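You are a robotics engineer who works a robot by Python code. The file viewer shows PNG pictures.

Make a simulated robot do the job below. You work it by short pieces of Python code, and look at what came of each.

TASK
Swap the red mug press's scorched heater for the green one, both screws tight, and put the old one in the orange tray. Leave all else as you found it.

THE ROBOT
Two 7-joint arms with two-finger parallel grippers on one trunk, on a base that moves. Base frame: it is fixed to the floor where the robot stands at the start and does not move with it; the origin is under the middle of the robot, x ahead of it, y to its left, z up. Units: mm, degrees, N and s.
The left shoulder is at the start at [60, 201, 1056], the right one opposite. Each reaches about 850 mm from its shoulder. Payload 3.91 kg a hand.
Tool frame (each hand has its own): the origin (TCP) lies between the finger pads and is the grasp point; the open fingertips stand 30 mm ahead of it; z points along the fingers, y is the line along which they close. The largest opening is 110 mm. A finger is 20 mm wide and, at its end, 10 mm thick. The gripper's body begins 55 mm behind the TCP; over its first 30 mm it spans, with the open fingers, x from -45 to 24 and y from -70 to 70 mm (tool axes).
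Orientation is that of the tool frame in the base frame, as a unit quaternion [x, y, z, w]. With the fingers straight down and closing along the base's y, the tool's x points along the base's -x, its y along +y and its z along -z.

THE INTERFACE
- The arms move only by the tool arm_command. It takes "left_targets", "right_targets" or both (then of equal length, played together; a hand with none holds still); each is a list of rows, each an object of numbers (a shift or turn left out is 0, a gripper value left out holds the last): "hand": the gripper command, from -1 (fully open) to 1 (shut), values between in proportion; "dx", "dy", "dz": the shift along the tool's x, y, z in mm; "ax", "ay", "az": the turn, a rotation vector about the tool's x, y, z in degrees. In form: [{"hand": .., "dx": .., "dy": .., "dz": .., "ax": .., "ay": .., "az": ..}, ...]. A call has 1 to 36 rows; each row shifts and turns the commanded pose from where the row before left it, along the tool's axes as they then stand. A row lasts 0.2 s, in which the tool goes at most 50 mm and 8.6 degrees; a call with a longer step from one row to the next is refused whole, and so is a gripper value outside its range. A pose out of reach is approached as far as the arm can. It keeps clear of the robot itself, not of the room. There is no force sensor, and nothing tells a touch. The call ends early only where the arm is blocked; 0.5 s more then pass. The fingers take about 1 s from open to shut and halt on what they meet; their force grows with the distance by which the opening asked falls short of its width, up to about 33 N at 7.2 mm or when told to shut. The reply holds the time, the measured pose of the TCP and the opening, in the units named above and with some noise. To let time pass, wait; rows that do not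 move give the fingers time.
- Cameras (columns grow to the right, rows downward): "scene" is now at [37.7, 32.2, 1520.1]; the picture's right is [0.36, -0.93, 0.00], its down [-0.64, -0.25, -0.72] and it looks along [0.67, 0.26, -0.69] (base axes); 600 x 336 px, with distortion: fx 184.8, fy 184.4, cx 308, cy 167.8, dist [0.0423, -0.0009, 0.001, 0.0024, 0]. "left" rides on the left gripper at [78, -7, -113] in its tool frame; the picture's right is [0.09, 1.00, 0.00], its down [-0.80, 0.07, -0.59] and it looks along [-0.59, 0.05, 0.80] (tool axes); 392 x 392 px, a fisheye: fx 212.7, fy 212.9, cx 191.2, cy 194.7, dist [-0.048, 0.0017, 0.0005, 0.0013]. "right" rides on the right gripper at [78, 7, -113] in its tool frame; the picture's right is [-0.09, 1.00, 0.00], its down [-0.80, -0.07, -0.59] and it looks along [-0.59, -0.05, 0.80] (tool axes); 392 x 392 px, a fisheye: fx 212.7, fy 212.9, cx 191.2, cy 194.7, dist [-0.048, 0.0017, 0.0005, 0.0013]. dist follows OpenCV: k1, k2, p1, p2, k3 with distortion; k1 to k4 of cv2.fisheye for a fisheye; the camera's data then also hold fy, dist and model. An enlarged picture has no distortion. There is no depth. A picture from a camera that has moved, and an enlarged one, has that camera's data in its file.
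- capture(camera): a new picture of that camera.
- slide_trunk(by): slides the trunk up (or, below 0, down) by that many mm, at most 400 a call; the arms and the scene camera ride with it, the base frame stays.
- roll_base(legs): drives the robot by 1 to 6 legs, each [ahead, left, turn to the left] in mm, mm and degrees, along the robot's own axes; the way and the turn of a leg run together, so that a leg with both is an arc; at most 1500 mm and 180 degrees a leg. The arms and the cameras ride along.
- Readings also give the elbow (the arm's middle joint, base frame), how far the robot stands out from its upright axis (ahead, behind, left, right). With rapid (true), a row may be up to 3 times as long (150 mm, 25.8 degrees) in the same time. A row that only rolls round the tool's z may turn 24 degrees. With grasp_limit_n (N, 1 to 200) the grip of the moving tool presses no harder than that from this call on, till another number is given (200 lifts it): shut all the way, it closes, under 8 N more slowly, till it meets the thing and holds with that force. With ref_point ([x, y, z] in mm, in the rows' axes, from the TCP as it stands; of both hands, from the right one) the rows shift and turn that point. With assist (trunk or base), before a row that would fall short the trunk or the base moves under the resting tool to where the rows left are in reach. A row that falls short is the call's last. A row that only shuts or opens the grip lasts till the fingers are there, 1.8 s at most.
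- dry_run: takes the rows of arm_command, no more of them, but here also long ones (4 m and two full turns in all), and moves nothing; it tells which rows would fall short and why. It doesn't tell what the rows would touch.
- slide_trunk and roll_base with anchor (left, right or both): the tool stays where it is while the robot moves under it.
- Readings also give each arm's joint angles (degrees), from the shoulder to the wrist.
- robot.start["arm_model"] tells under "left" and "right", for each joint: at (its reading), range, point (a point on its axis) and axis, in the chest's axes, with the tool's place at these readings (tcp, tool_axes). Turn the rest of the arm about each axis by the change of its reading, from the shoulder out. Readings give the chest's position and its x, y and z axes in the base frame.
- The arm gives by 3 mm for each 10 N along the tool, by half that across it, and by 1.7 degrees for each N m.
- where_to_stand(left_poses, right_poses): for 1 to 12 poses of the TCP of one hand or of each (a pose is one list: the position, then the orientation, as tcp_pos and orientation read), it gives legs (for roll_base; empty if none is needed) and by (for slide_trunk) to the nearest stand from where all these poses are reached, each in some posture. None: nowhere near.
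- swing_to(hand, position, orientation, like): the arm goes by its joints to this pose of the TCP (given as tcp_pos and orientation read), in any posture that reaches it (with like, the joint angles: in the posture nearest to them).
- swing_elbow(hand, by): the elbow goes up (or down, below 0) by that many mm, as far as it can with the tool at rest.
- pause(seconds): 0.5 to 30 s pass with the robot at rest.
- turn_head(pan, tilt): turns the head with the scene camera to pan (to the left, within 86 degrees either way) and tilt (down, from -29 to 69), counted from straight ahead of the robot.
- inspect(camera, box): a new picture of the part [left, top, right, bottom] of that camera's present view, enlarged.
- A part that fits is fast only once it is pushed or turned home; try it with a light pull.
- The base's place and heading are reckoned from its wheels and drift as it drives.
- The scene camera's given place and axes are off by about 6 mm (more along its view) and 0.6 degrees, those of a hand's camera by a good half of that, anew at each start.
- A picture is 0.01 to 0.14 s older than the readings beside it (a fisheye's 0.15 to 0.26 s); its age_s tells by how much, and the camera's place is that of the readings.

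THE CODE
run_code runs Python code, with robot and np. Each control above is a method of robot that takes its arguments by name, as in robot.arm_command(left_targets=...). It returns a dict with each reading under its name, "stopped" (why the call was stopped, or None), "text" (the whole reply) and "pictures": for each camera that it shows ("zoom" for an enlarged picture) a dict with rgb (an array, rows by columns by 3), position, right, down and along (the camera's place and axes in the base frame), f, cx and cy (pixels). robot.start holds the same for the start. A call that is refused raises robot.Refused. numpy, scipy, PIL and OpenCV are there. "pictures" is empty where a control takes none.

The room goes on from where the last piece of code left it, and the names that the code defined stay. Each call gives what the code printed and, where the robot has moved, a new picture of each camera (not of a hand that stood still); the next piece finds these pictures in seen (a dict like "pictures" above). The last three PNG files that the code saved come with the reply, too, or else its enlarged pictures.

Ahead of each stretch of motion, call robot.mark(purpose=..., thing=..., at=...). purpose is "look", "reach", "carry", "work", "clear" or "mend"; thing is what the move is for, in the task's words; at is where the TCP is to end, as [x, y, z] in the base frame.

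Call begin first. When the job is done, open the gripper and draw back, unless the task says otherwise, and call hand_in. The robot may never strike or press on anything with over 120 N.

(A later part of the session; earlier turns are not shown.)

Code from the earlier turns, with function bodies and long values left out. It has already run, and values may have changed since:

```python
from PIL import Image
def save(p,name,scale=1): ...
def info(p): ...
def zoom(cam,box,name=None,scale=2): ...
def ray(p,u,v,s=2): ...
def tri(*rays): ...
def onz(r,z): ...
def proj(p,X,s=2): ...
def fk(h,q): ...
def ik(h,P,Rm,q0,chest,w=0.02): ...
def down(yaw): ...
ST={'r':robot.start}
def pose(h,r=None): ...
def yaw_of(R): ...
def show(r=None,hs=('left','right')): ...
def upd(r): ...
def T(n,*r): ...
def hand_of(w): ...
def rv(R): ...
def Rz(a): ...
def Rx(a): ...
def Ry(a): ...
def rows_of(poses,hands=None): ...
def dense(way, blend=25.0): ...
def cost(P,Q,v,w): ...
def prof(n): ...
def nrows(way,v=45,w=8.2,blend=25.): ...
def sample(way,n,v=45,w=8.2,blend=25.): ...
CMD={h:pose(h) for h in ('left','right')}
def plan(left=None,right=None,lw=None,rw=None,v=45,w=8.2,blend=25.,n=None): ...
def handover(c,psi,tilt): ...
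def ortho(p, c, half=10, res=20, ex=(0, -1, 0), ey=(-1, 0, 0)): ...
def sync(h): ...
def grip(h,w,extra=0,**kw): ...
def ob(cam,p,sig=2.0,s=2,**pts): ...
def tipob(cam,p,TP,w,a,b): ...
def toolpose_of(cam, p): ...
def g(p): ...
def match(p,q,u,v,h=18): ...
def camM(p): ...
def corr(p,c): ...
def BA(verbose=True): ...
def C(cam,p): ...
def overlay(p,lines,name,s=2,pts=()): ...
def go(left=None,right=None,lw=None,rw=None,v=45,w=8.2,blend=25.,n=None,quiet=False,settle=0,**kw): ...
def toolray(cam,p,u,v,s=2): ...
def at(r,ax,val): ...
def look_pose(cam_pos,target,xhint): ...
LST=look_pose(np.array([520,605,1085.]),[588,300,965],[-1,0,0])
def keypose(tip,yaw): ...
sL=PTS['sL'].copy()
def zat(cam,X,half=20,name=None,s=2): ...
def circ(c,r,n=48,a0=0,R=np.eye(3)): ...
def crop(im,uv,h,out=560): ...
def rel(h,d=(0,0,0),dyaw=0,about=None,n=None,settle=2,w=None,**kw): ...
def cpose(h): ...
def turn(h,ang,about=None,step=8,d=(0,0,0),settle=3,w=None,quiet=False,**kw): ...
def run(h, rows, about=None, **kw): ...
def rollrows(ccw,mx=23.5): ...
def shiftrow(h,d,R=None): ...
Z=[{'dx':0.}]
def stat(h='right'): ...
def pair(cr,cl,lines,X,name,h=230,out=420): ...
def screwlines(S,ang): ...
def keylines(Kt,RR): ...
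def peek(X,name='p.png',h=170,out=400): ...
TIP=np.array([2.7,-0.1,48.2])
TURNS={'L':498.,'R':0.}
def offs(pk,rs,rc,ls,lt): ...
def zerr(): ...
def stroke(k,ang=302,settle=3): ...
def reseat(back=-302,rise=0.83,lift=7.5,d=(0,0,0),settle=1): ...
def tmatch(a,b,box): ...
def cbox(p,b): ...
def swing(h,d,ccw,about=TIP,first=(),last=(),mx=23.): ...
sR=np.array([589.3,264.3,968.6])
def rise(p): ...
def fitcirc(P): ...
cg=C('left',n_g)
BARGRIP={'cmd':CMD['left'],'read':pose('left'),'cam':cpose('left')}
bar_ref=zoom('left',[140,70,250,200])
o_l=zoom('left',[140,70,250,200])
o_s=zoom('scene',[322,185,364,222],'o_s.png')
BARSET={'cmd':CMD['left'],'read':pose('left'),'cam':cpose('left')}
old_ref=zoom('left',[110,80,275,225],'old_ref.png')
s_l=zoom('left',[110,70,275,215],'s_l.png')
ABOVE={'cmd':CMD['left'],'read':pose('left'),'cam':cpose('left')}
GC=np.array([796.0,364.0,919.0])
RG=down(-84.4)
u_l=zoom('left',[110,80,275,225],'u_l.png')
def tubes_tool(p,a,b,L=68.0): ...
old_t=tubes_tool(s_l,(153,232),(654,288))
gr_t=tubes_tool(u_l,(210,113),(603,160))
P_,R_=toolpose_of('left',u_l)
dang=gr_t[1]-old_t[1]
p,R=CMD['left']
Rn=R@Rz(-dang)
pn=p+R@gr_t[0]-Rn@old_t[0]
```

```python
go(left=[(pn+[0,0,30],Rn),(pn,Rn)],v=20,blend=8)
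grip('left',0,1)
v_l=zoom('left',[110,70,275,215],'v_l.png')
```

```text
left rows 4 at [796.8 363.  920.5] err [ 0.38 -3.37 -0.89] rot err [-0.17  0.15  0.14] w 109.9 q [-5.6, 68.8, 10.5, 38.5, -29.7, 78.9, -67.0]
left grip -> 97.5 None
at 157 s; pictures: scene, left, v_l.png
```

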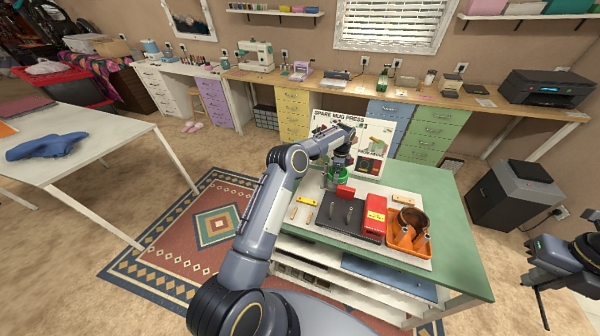

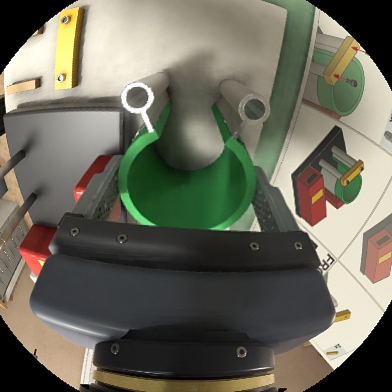

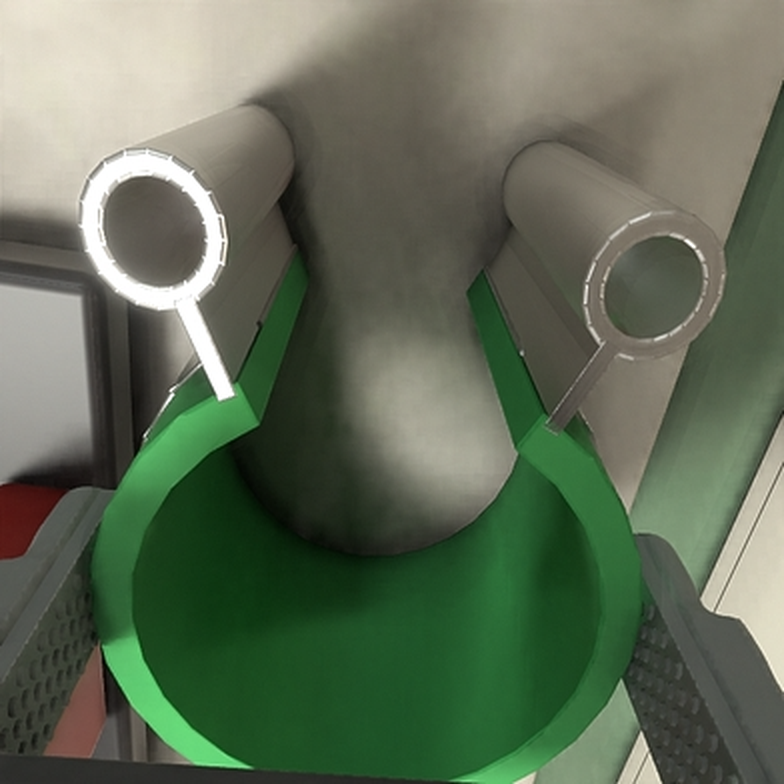

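```python
gr_t=tubes_tool(v_l,(154,229),(654,285));print(gr_t)
p,R=CMD['left'];pa,Ra=ABOVE['cmd']
pa=pa+Ra@(old_t[0]-gr_t[0])*[1,1,0]
robot.mark(purpose='carry',thing='green heater',at=[647,302,948])
way=[(p+[0,0,40],R),(p+[-8,0,115],R),(np.array([725,335,1085.]),down(-45)),(pa+[3,2,10],Rz(-2)@Ra),(pa+[0,0,-5],Ra)]
out,end=plan(left=way,v=38,blend=15);d=robot.dry_run(**out);print(d['text'])
if 'every row' in d['text']:
    go(left=way,v=38,blend=15,settle=3)
    w_l=zoom('left',[110,70,275,215],'w_l.png');w_s=zoom('scene',[328,190,358,215],'w_s.png');print(cpose('left')[0])
```

```text
(array([59.2 ,  0.59,  4.82]), np.float64(-0.5548655396485984))
every row is in reach
left rows 19 at [ 648.8  301.4 1071.9] err [ 1.37 -1.04 -0.02] rot err [-0.23  0.11 -0.12] w 97.5 q [-25.4, 38.7, -1.9, 72.0, -17.0, 78.5, 31.8]
[ 647.65  299.74 1071.71]
at 160 s; pictures: scene, left, w_l.png, w_s.png
```

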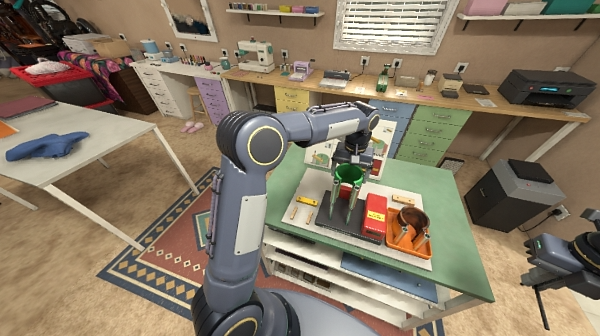

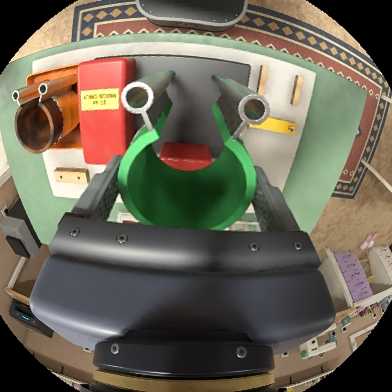

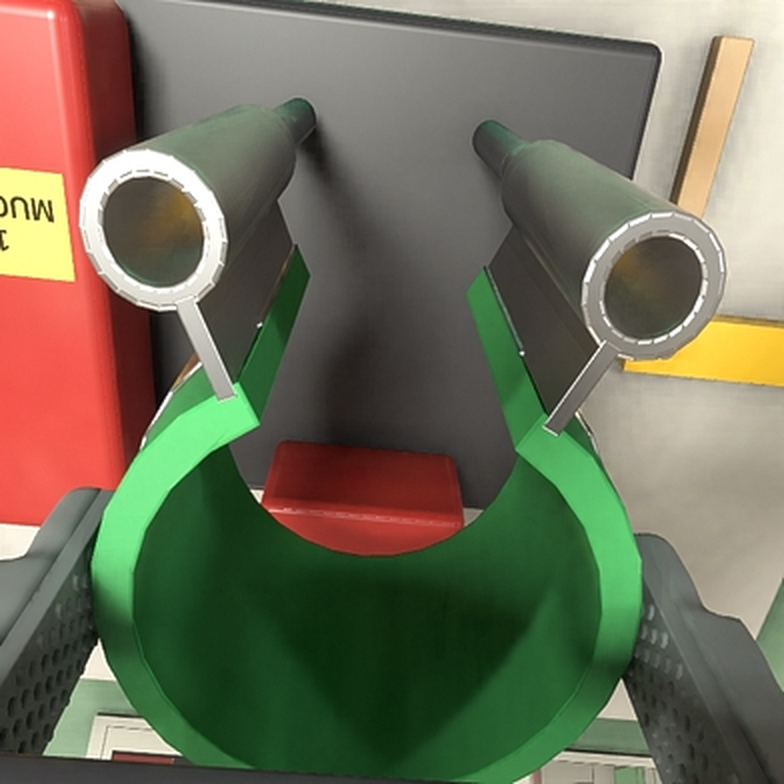

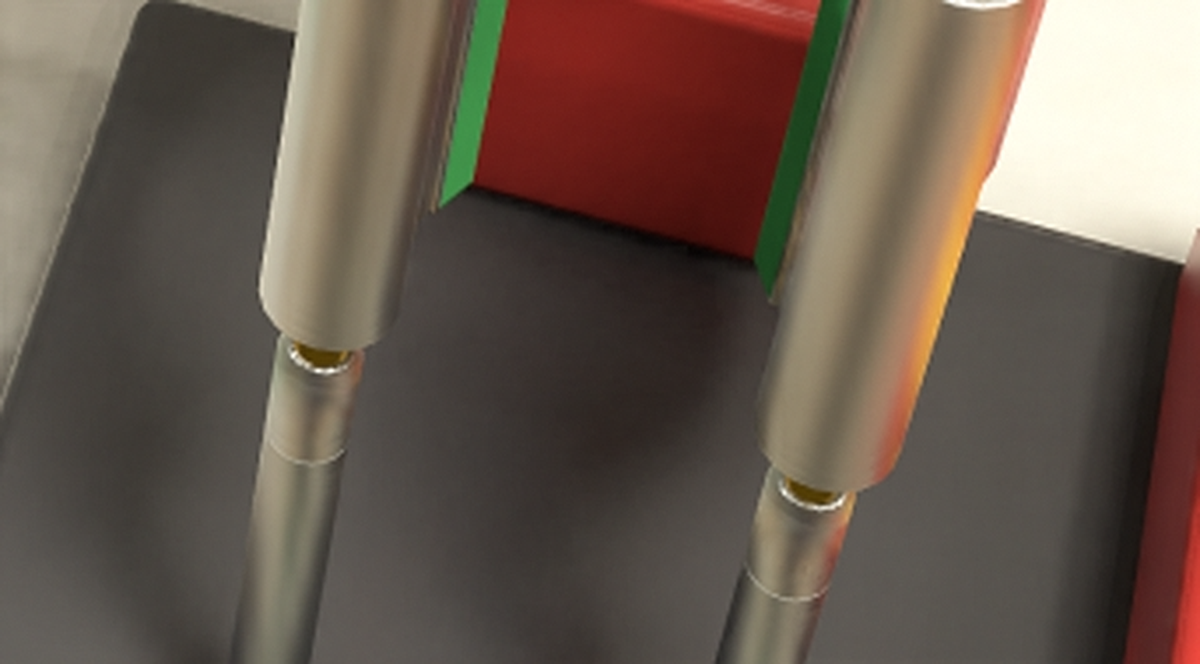

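```python
rel('left',[-0.4,0.3,-22],n=4,settle=1)
ez=0.5*(pose('left')[0][2]+cpose('left')[0][2])-CMD['left'][0][2];print(ez)
if ez<2.5:
    rel('left',[0,0,-(CMD['left'][0][2]-956)],v=25,settle=1)
    ez=0.5*(pose('left')[0][2]+cpose('left')[0][2])-CMD['left'][0][2];print(ez)
    if ez<3:
        robot.mark(purpose='work',thing='green heater',at=[647,302,948])
        rel('left',[0,0,-11],n=3,settle=2);print(cpose('left')[0])
x_l=zoom('left',[110,80,275,225],'x_l.png');x_s=zoom('scene',[322,185,364,232],'x_s.png')
```

```text
left rows 5 at [ 648.3  301.4 1049.4] err [ 1.27 -1.34 -0.52] rot err [-0.35  0.11 -0.01] w 97.5 q [-24.6, 39.6, -2.1, 74.5, -17.1, 75.1, 31.9]
-0.574341430000004
left rows 6 at [647.5 302.3 955.9] err [ 0.47 -0.44 -0.1 ] rot err [-0.46  0.1  -0.01] w 97.5 q [-22.0, 45.4, -3.3, 82.7, -18.4, 60.5, 33.2]
-0.2350068000000647
left rows 5 at [647.6 302.1 949.7] err [ 0.57 -0.64  4.7 ] rot err [-0.22 -0.35 -0.01] w 97.5 q [-22.0, 46.0, -3.5, 83.0, -18.6, 59.5, 33.3]
[646.24 301.8  949.6 ]
at 164 s; pictures: scene, left, x_l.png, x_s.png
```

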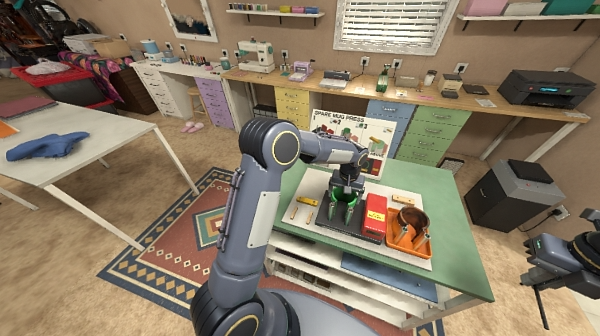

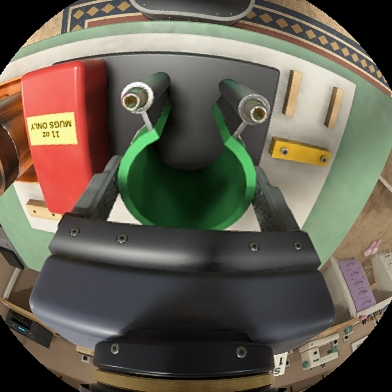

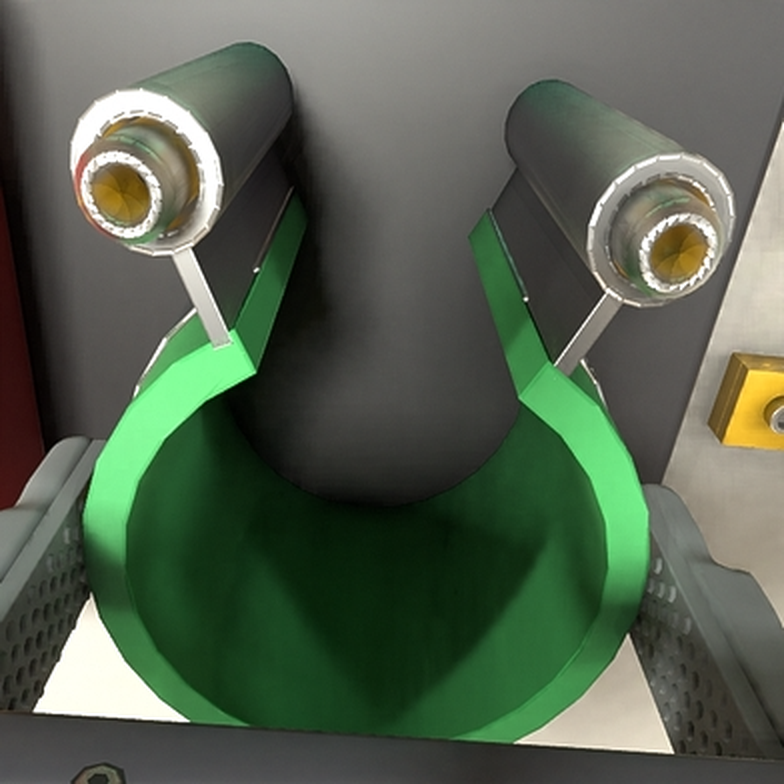

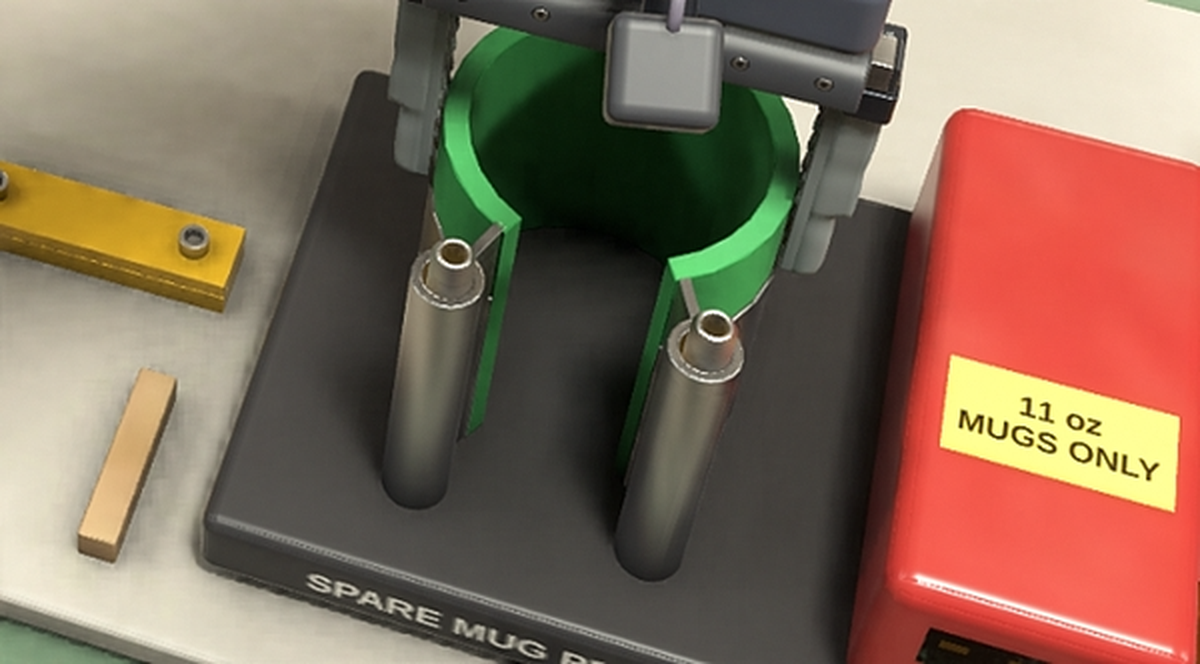

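```python
robot.mark(purpose='clear',thing='green heater',at=[647,302,1010])
p,R=CMD['left']
r=upd(robot.arm_command(left_targets=[{'dz':-3.5,'hand':-1.0},{'hand':-1.0}]));CMD['left']=(p-3.5*R[:,2],R);print(r['left_grip_width'])
pb,Rb=BARSET['cmd']
robot.mark(purpose='reach',thing='yellow bar',at=pb.tolist())
p,R=CMD['left']
way=[(p+[0,0,75],R),(np.array([648,400,1020.]),down(-45)),(pb+[0,0,110],Rb),(pb+[0,0,33],Rb)]
out,end=plan(left=way,blend=20);rows=out['left_targets'];rows[4]['hand']=hand_of(42)
r=upd(robot.arm_command(left_targets=rows+Z*3));CMD['left']=end['left'];show(hs=['left'])
y_l=zoom('left',[140,70,250,200],'y_l.png')
```

```text
109.8
t 169.4 stopped None chest [130.6, 243.7, 1058.7]
left [647.3 458.2 880.7] z [-0.0014, -0.0015, -1.0] yaw -86.68 w 42.0 q [6.4, 44.0, 8.7, 90.5, -34.0, 51.7, -63.9]
at 169 s; pictures: scene, left, y_l.png
```

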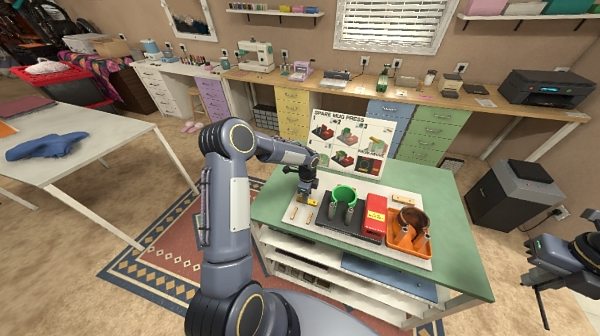

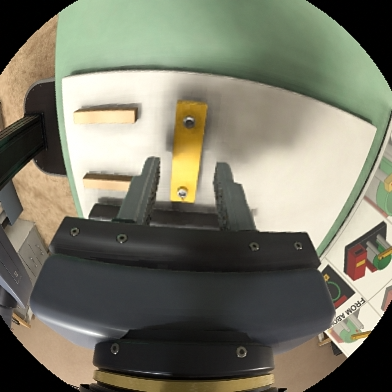

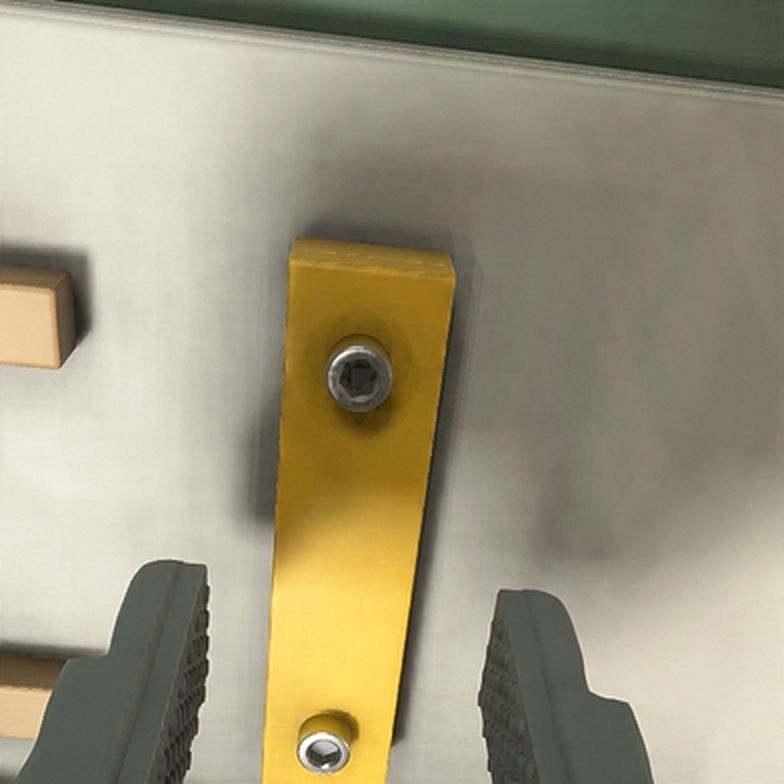

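```python
print(tubes_tool(y_l,(359,378),(324,752)))
a=at(toolray('left',y_l,359,378),2,45);b=at(toolray('left',y_l,324,752),2,45);print(a,b,(a+b)/2)
go(left=[(pb+[0,0,1.6],Rb)],v=20,lw=36)
grip('left',0,1)
z_l=zoom('left',[140,70,250,200])
Image.fromarray(np.hstack([o_l['rgb'],z_l['rgb']]).astype(np.uint8)).resize((1176,588),Image.LANCZOS).save('cmp.png')
```

```text
(array([-1.27, -1.76, 44.81]), np.float64(-90.40334197238265))
[32.67 -1.51 45.  ] [-35.41  -1.99  45.  ] [-1.37 -1.75 45.  ]
left rows 2 at [647.5 458.8 848.1] err [-0.5  0.8 -1.5] rot err [0.08 0.08 0.3 ] w 36.1 q [6.9, 47.5, 7.4, 90.8, -35.5, 47.7, -62.8]
left grip -> 23.4 None
at 171 s; pictures: scene, left, cmp.png
```

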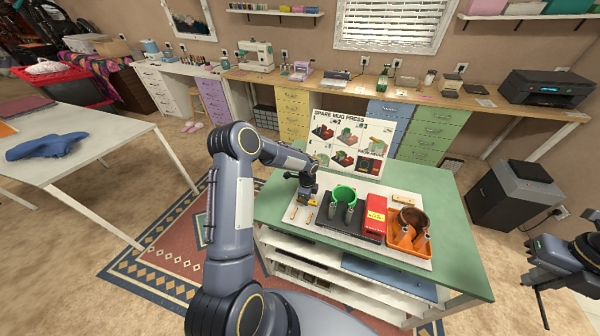

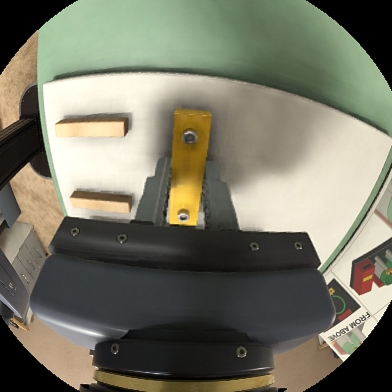

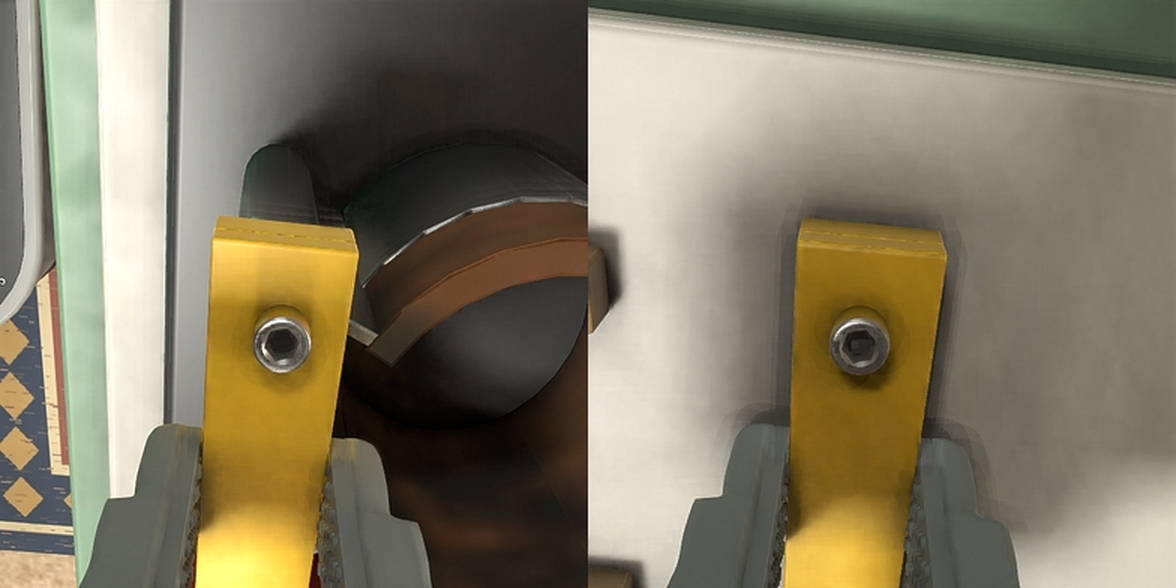

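```python
pg,Rg=BARGRIP['cmd'];p,R=CMD['left']
robot.mark(purpose='carry',thing='yellow bar',at=pg.tolist())
go(left=[(p+[0,0,90],R),(np.array([635,440,1015.]),R),(pg+[0,10,42],Rg),(pg+[0,0,15],Rg)],blend=18,settle=3)
print(cpose('left')[0])
z_l=zoom('left',[140,70,250,200]);z_s=zoom('scene',[322,185,364,222],'z_s.png')
Image.fromarray(np.hstack([o_l['rgb'],z_l['rgb']]).astype(np.uint8)).resize((1176,588),Image.LANCZOS).save('cmp.png')
```

```text
left rows 12 at [585.4 299.9 997.9] err [-0.3 -0.2  0.2] rot err [0.16 0.   0.3 ] w 23.4 q [-12.9, 35.9, 17.2, 93.7, -30.3, 65.6, -42.5]
[587.22 298.86 998.84]
at 174 s; pictures: scene, left, z_s.png, cmp.png
```

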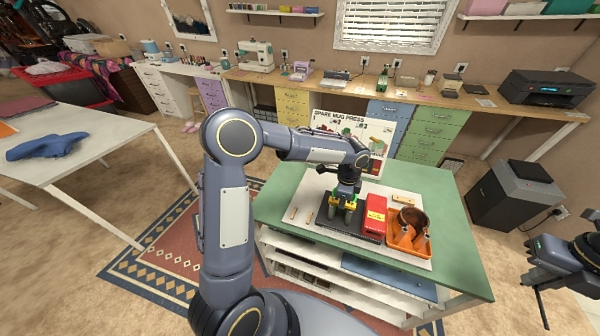

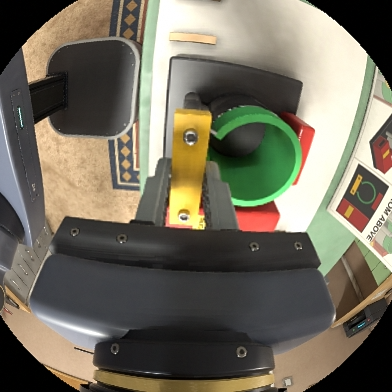

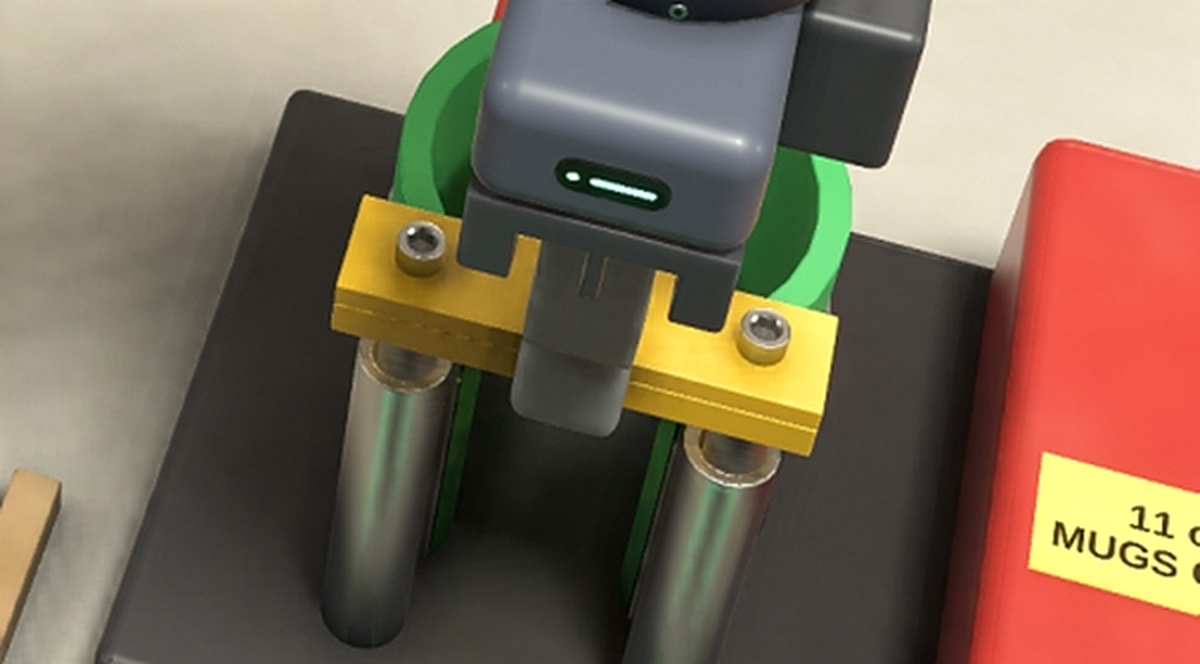

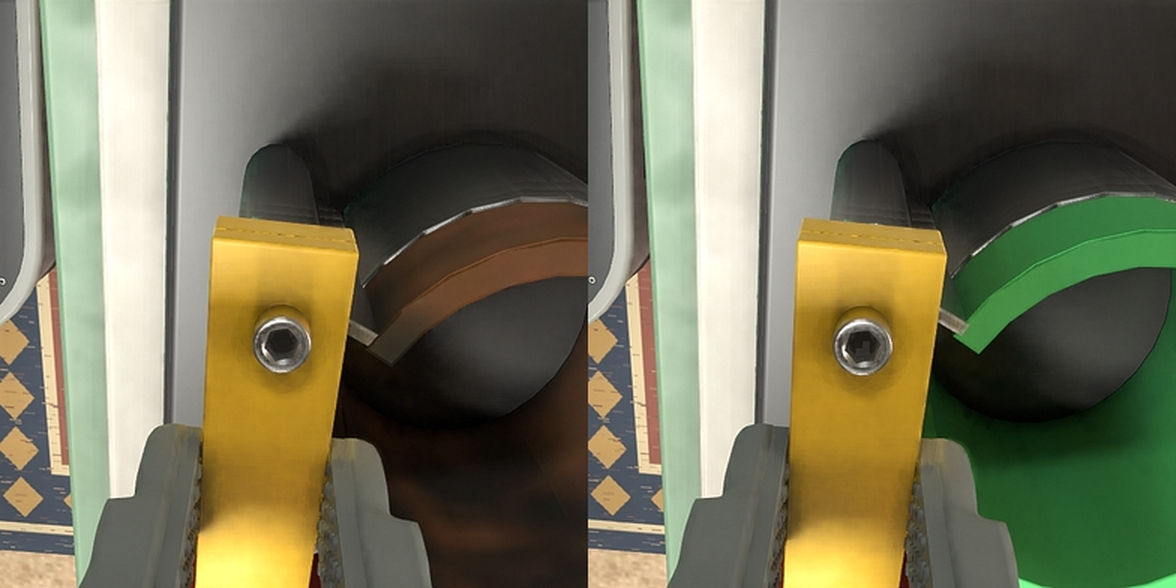

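```python
c0,c1=C('scene',o_s),C('scene',z_s)
A=np.array([onz(ray(c0,*uv),971.2) for uv in [(364,224),(335,315),(832,348),(812,444)]]);B=np.array([onz(ray(c1,*uv),978.2) for uv in [(365,197),(335,288),(838,317),(819,414)]])
print(A.mean(0),B.mean(0),B-A)
print('static',tmatch(o_s,z_s,[500,215,590,300]),tmatch(o_s,z_s,[120,30,190,100]))
# left camera: press base features, in the tool frame
for box in ([100,60,140,130],[165,85,225,115],[20,20,130,140]):
    d,q=tmatch(o_l,z_l,box);u,v=(box[0]+box[2])/2,(box[1]+box[3])/2
    a=at(toolray('left',o_l,u,v,1),2,146);b=at(toolray('left',z_l,u+d[0],v+d[1],1),2,153);print(d,q,b-a)
```

```text
[586.55 298.85 971.2 ] [588.32 299.63 978.2 ] [[1.3  0.92 7.  ]
 [1.21 1.06 7.  ]
 [2.39 0.69 7.  ]
 [2.16 0.46 7.  ]]
static (array([ 0.12, -0.15]), np.float32(0.99438673)) (array([376.15,  22.97]), np.float32(0.93217456))
[ 3.94 -5.12] 0.99326366 [1.04 1.05 7.  ]
[ 2.68 -3.17] 0.9920385 [0.24 1.29 7.  ]
[ 4.18 -8.82] 0.96009105 [2.53 0.74 7.  ]
at 174 s; pictures: none, as the robot has not moved
```

```python
go(left=[(pg+[-0.2,-0.3,-2.0],Rg)],n=5,settle=3)
print(cpose('left')[0],BARGRIP['cam'][0],BARGRIP['read'][0])
z_l=zoom('left',[140,70,250,200]);z_s=zoom('scene',[322,185,364,222],'z_s.png')
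Image.fromarray(np.hstack([bar_ref['rgb'],z_l['rgb']]).astype(np.uint8)).resize((1176,588),Image.LANCZOS).save('cmp.png')
```

```text
left rows 8 at [587.1 299.1 981.4] err [ 1.6 -0.7  0.7] rot err [-0.16 -0.   -0.02] w 23.4 q [-12.4, 37.2, 16.7, 94.8, -31.1, 63.0, -42.3]
[587.39 298.81 981.43] [586.28 298.43 982.59] [585.6 299.5 982.4]
at 175 s; pictures: scene, left, z_s.png, cmp.png
```

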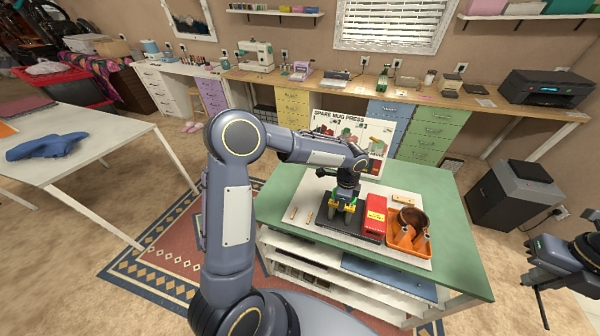

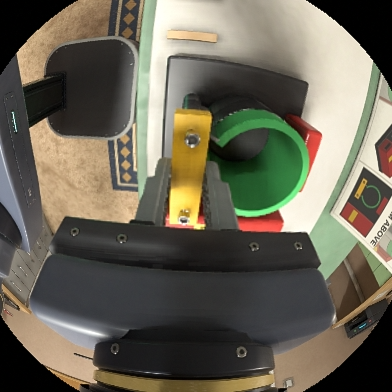

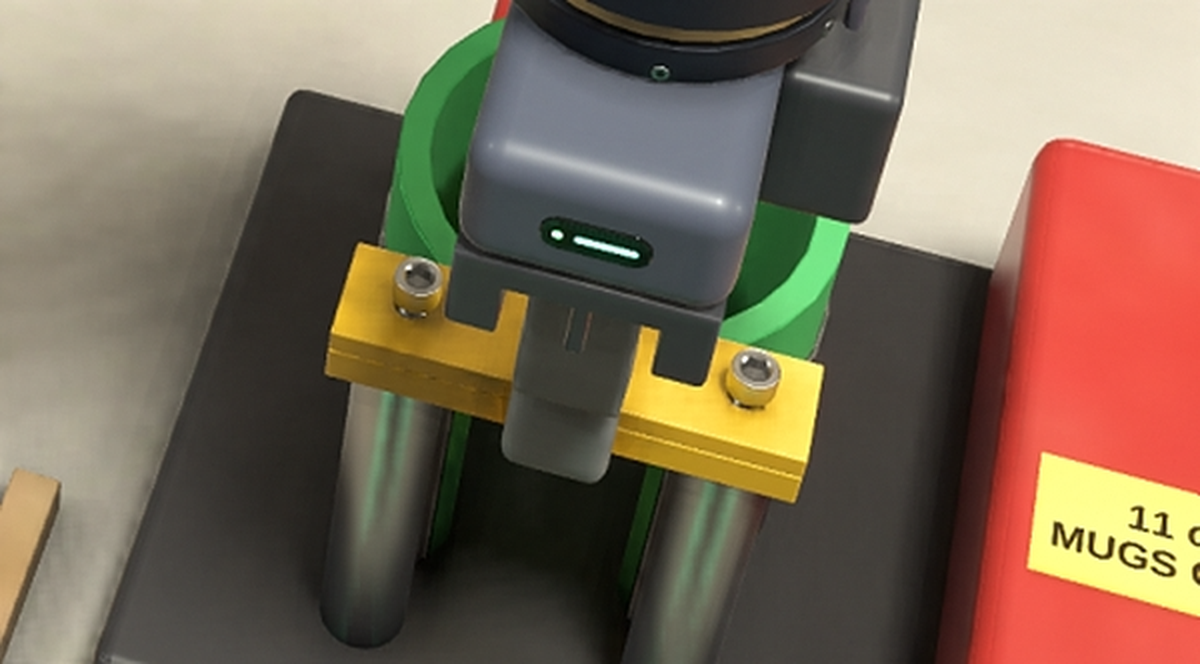

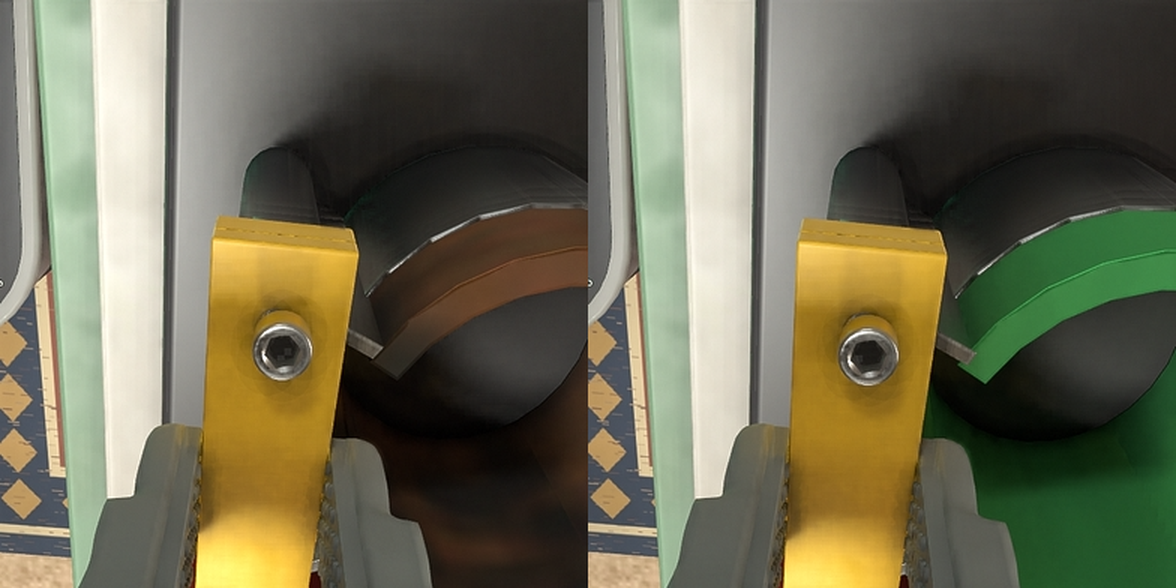

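```python
hl=zat('left',sL+[0,0,4],16);hr=zat('left',sR+[0,0,4],16)
Image.fromarray(np.hstack([ortho(C('left',hl),[585.6,332.5,972.5],8,28),ortho(C('left',hr),[589.3,264.8,972.5],8,28)])).save('hex2.png')
robot.mark(purpose='clear',thing='yellow bar',at=LST[0].tolist())
grip('left',44)
p,R=CMD['left']
go(left=[(p+[0,0,50],R),(p+[10,90,85],Rx(-20)@down(-55)),LST],blend=20)
print(CMD['right'][0],ST['r']['right_elbow'])
hov=keypose([588.6,264.3,978.0],200)
out,end=plan(right=[(np.array([540,120,1075.]),down(185)),(hov[0]+[0,-10,25],hov[1]),hov]);print(robot.dry_run(**out)['text'])
k_l=zoom('left',[175,45,225,95],'k_l.png')
```

```text
left grip -> 44.5 None
left rows 17 at [ 618.9  518.  1042.9] err [-0.43 -1.35 -0.88] rot err [-0.35  0.   -0.25] w 44.5 q [37.9, 31.5, 10.9, 87.5, 43.3, 79.2, -37.8]
[ 480. -120. 1080.] [191.4, -219.8, 1267.4]
every row is in reach
at 181 s; pictures: scene, left, hex2.png, k_l.png
```

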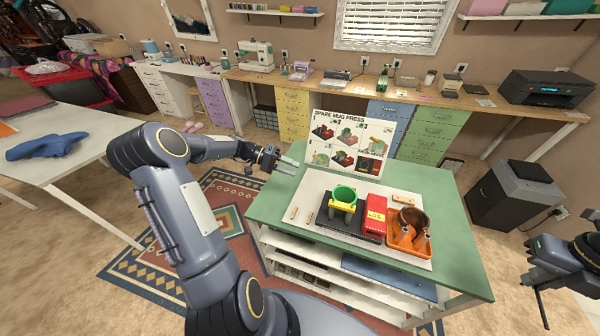

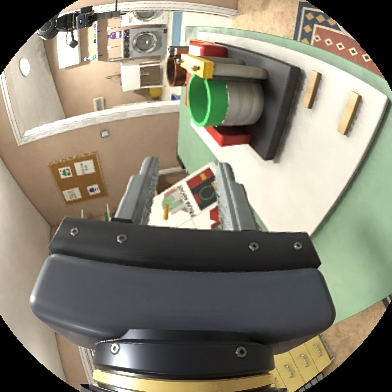

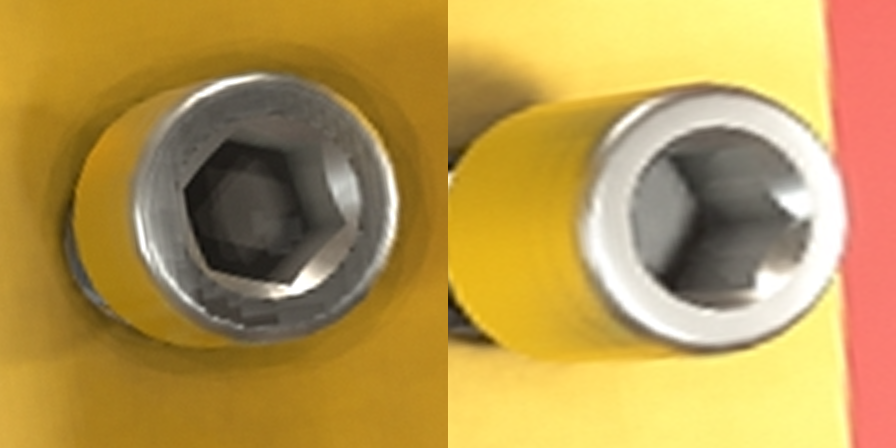

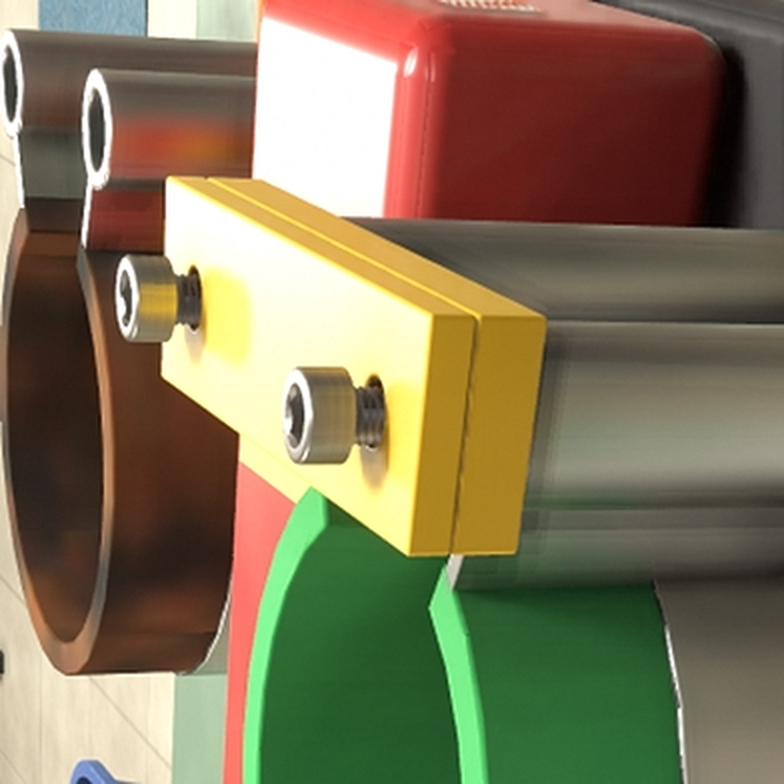

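```python
hov=keypose([588.5,264.5,977.0],209.0)
robot.mark(purpose='carry',thing='hex key',at=hov[0].tolist())
go(right=[(np.array([545,130,1070.]),down(190)),(hov[0]+[0,-8,25],hov[1]),hov],settle=3,blend=18);stat()
sRu=sR+[0,0,4]
pk=peek(sRu)
```

```text
right rows 14 at [ 586.5  261.9 1025.3] err [ 0.31 -1.2   0.1 ] rot err [ 0.14 -0.08 -0.51] w 4.1 q [2.6, 57.9, 64.7, 84.1, -60.4, 90.8, -139.3]
right t 183.6 yaw -151.0 lag 0.51 tilt [0.28 0.02] cmdtip [588.5 264.5 977. ] cam [ 1.68 -1.41 -0.92] read [ 0.31 -1.2   0.1 ] w 4.1 q [2.6, 57.9, 64.7, 84.1, -60.4, 90.8, -139.3]
at 184 s; pictures: scene, right, p.png
```

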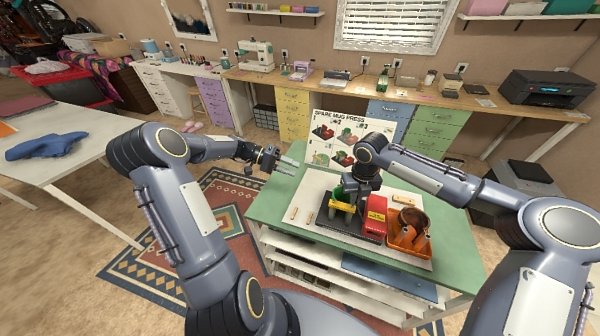

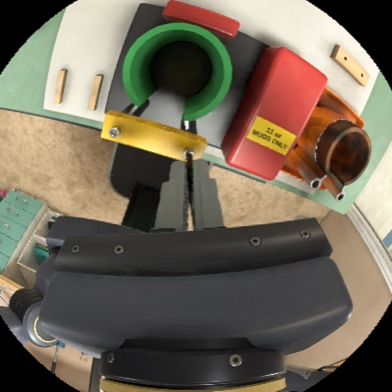

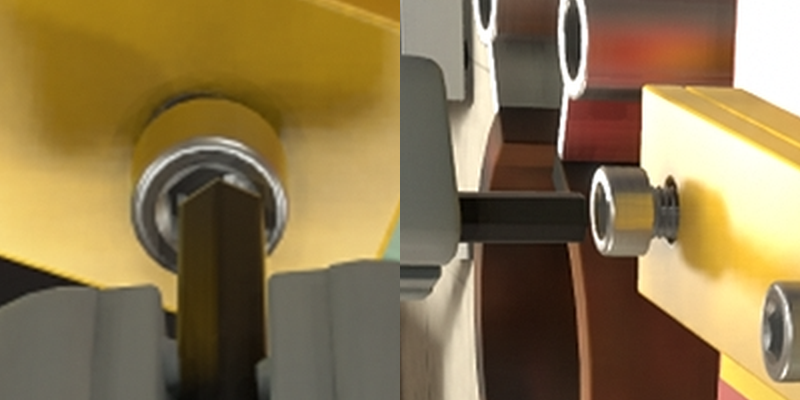

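```python
o=offs(pk,(210,207),(219,179),(603,211),(578,217))
robot.mark(purpose='work',thing='right screw',at=(CMD['right'][0]+[0,0,-7]).tolist())
run('right',[shiftrow('right',[o[0],o[1],-1.8]),{'dz':1.8},{'dz':-o[2]+3.0+1.0-1.8-1.8}]+Z*3,TIP);stat()
pk=peek(sRu)
```

```text
screw [589.88 263.89 972.54] [0.75, 0.75] tip in tool [ 3.23  0.12 48.36] [0.72, 0.72] offset [-0.87  0.52 -3.38]
right t 184.9 yaw -151.0 lag 0.52 tilt [ 0.1 -0.1] cmdtip [587.63 265.02 969.62] cam [ 0.3  -1.48 -0.4 ] read [ 0.29 -1.23  0.88] w 4.1 q [2.6, 58.2, 64.2, 84.9, -60.8, 90.0, -138.7]
at 185 s; pictures: scene, right, p.png
```

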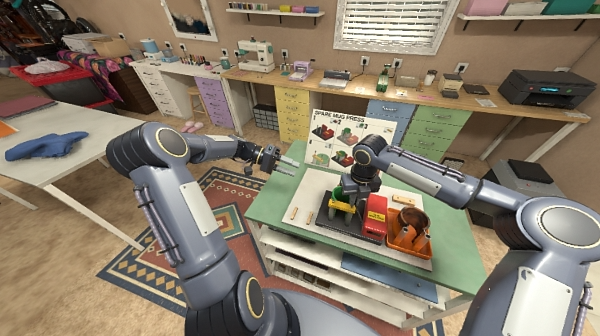

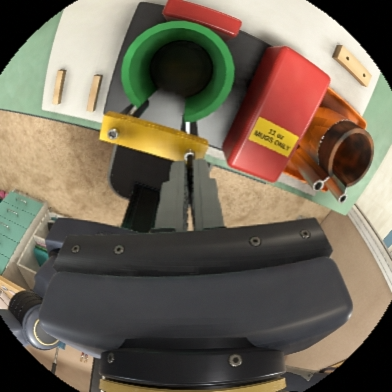

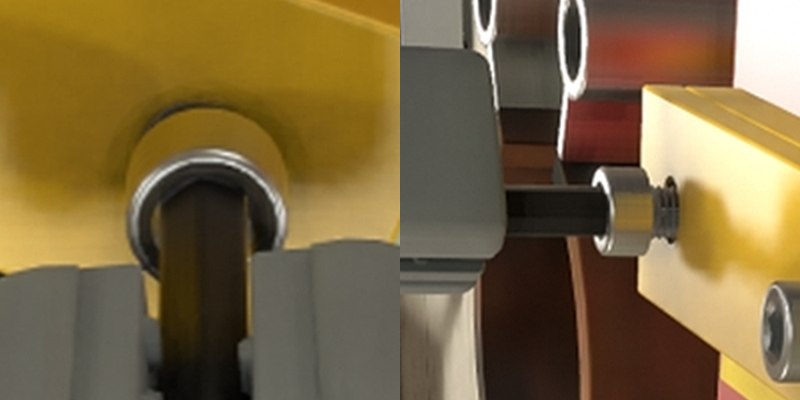

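```python
REF=pk[1];HB=cbox(REF,(594,160,640,262));BB=cbox(REF,(650,72,730,112));H0=4.0
def rise(p,k=3.55):
    d,q=tmatch(REF,p,HB);d0,q0=tmatch(REF,p,BB);x=H0-d[0]/k
    print('head up %.2f mm'%x,'side %.2f'%((d[1])/4.6),'q %.2f %.2f'%(q,q0),'bar',d0);return x
def drive(k,ang,dz,mx=21,settle=3):
    rr=rollrows(-ang,mx);tot=sum(x['az'] for x in rr)
    for x in rr: x['dz']=dz*x['az']/tot
    run('right',rr+Z*settle,TIP,rapid=True);TURNS[k]+=ang-2;stat();print('turns in',TURNS[k]/360)
TURNS={'L':0.,'R':0.}
run('right',[{'dz':0.8,'az':4.}],TIP)
drive('R',358,1.0,19);TURNS['R']+=4
pk=peek(sRu);last=rise(pk[1])
```

```text
right t 190.5 yaw -153.0 lag 0.05 tilt [ 0.27 -0.25] cmdtip [587.63 265.02 967.82] cam [ 1.63 -0.19  1.32] read [ 0.73 -0.31  1.98] w 4.1 q [-60.2, 47.8, -43.1, 85.0, 13.9, 66.5, 171.8]
turns in 0.9888888888888889
head up 2.79 mm side -1.70 q 0.86 0.98 bar [ 1.67 -8.09]
at 191 s; pictures: scene, p.png
```

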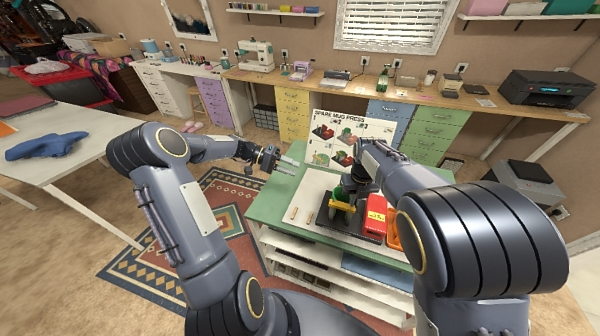

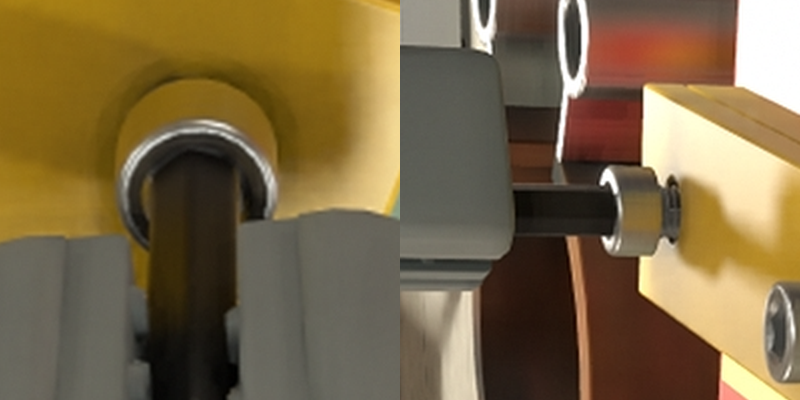

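```python
def rise(p,k=3.55):
    sh=(np.array(p['off'])-REF['off'])/2
    d,q=tmatch(REF,p,HB);d0,q0=tmatch(REF,p,BB);d=d-sh;d0=d0-sh;x=H0-d[0]/k
    print('head up %.2f mm'%x,'side %.2f'%((d[1])/4.6),'q %.2f %.2f'%(q,q0),'bar',d0);return x
last=rise(pk[1])
run('right',[{'dz':-4.5},{'dz':-3.0}]+rollrows(362)+Z*3,TIP);stat()
pk=peek(sRu)
```

```text
head up 2.93 mm side -0.07 q 0.86 0.98 bar [ 1.17 -0.59]
right t 195.2 yaw -151.0 lag 0.23 tilt [ 0.23 -0.23] cmdtip [587.63 265.02 975.32] cam [ 1.21 -1.27 -0.32] read [1.19 0.57 0.18] w 4.1 q [-13.0, 44.1, 32.8, 84.6, -38.4, 75.3, -152.0]
at 195 s; pictures: scene, right, p.png
```

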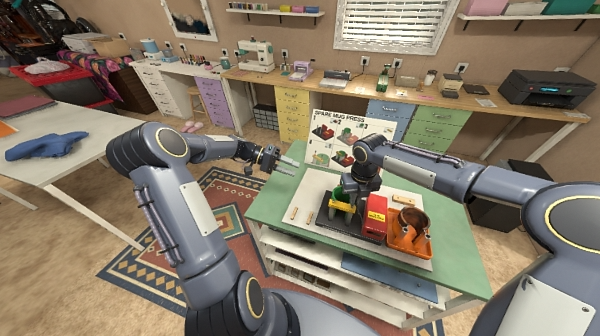

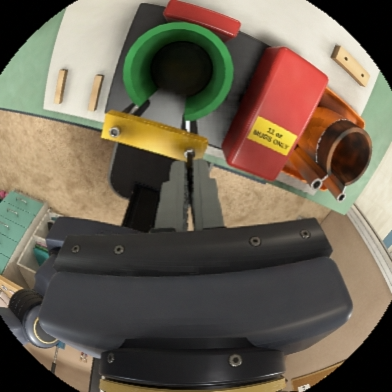

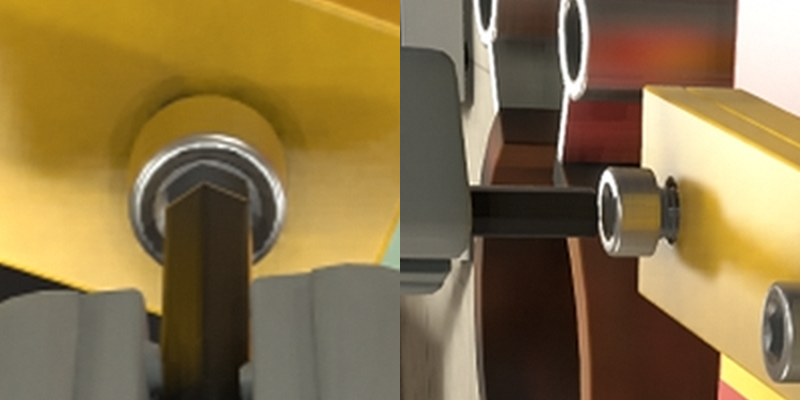

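```python
run('right',[{'dz':1.8},{'dz':2.2},{'dz':3.2}]+Z,TIP);e=zerr();print(e)
if e<2.6:
    drive('R',302,0.83);pk=peek(sRu);x=rise(pk[1])
    if last-x>0.5:
        last=x
        e=reseat(back=302,rise=0.0,lift=7.5)
        if e<2.6:
            drive('R',302,0.83);pk=peek(sRu);last=rise(pk[1])
```

```text
1.7727868856827627
right t 200.0 yaw -93.0 lag 0.35 tilt [-0.19 -0.08] cmdtip [587.63 265.02 967.29] cam [ 0.13 -1.84  1.45] read [ 0.61 -0.92  1.81] w 4.1 q [-54.7, 45.4, -34.3, 84.3, 6.5, 65.9, 117.2]
turns in 1.8333333333333333
head up 2.24 mm side 0.07 q 0.78 0.98 bar [ 0.   -0.41]
seat z err 1.25
right t 208.2 yaw -93.0 lag 0.25 tilt [-0.   -0.41] cmdtip [587.63 265.02 966.46] cam [ 0.72 -1.3   0.96] read [-0.09 -1.42  1.74] w 4.1 q [-55.2, 45.3, -34.9, 84.9, 6.9, 65.3, 116.9]
turns in 2.6666666666666665
head up 1.53 mm side 0.03 q 0.71 0.98 bar [-0.7  -0.04]
at 208 s; pictures: scene, right, p.png
```

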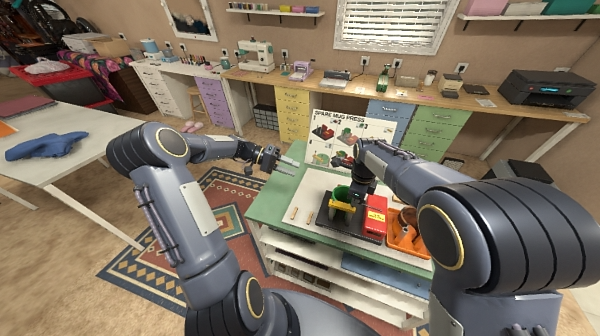

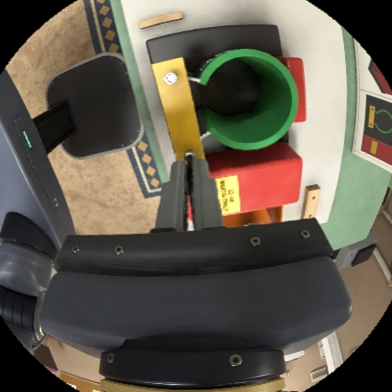

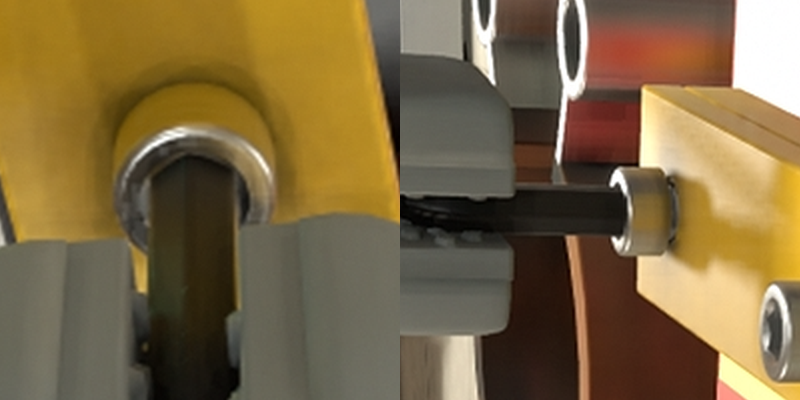

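```python
e=reseat(back=302,rise=0.0,lift=7.5)
if e<2.6:
    drive('R',302,0.83);pk=peek(sRu,'p1.png');last=rise(pk[1])
    e=reseat(back=302,rise=0.0,lift=7.5,settle=3)
    pk=peek(sRu)
```

```text
seat z err 1.37
right t 216.4 yaw -93.0 lag 0.30 tilt [ 0.05 -0.42] cmdtip [587.63 265.02 965.63] cam [ 0.07 -1.09  2.71] read [ 1.01 -1.12  3.07] w 4.1 q [-55.4, 45.5, -35.3, 85.0, 7.3, 65.1, 116.6]
turns in 3.5
head up 0.55 mm side 0.08 q 0.64 0.97 bar [-0.83 -0.32]
seat z err 1.61
at 221 s; pictures: scene, right, p1.png, p.png
```

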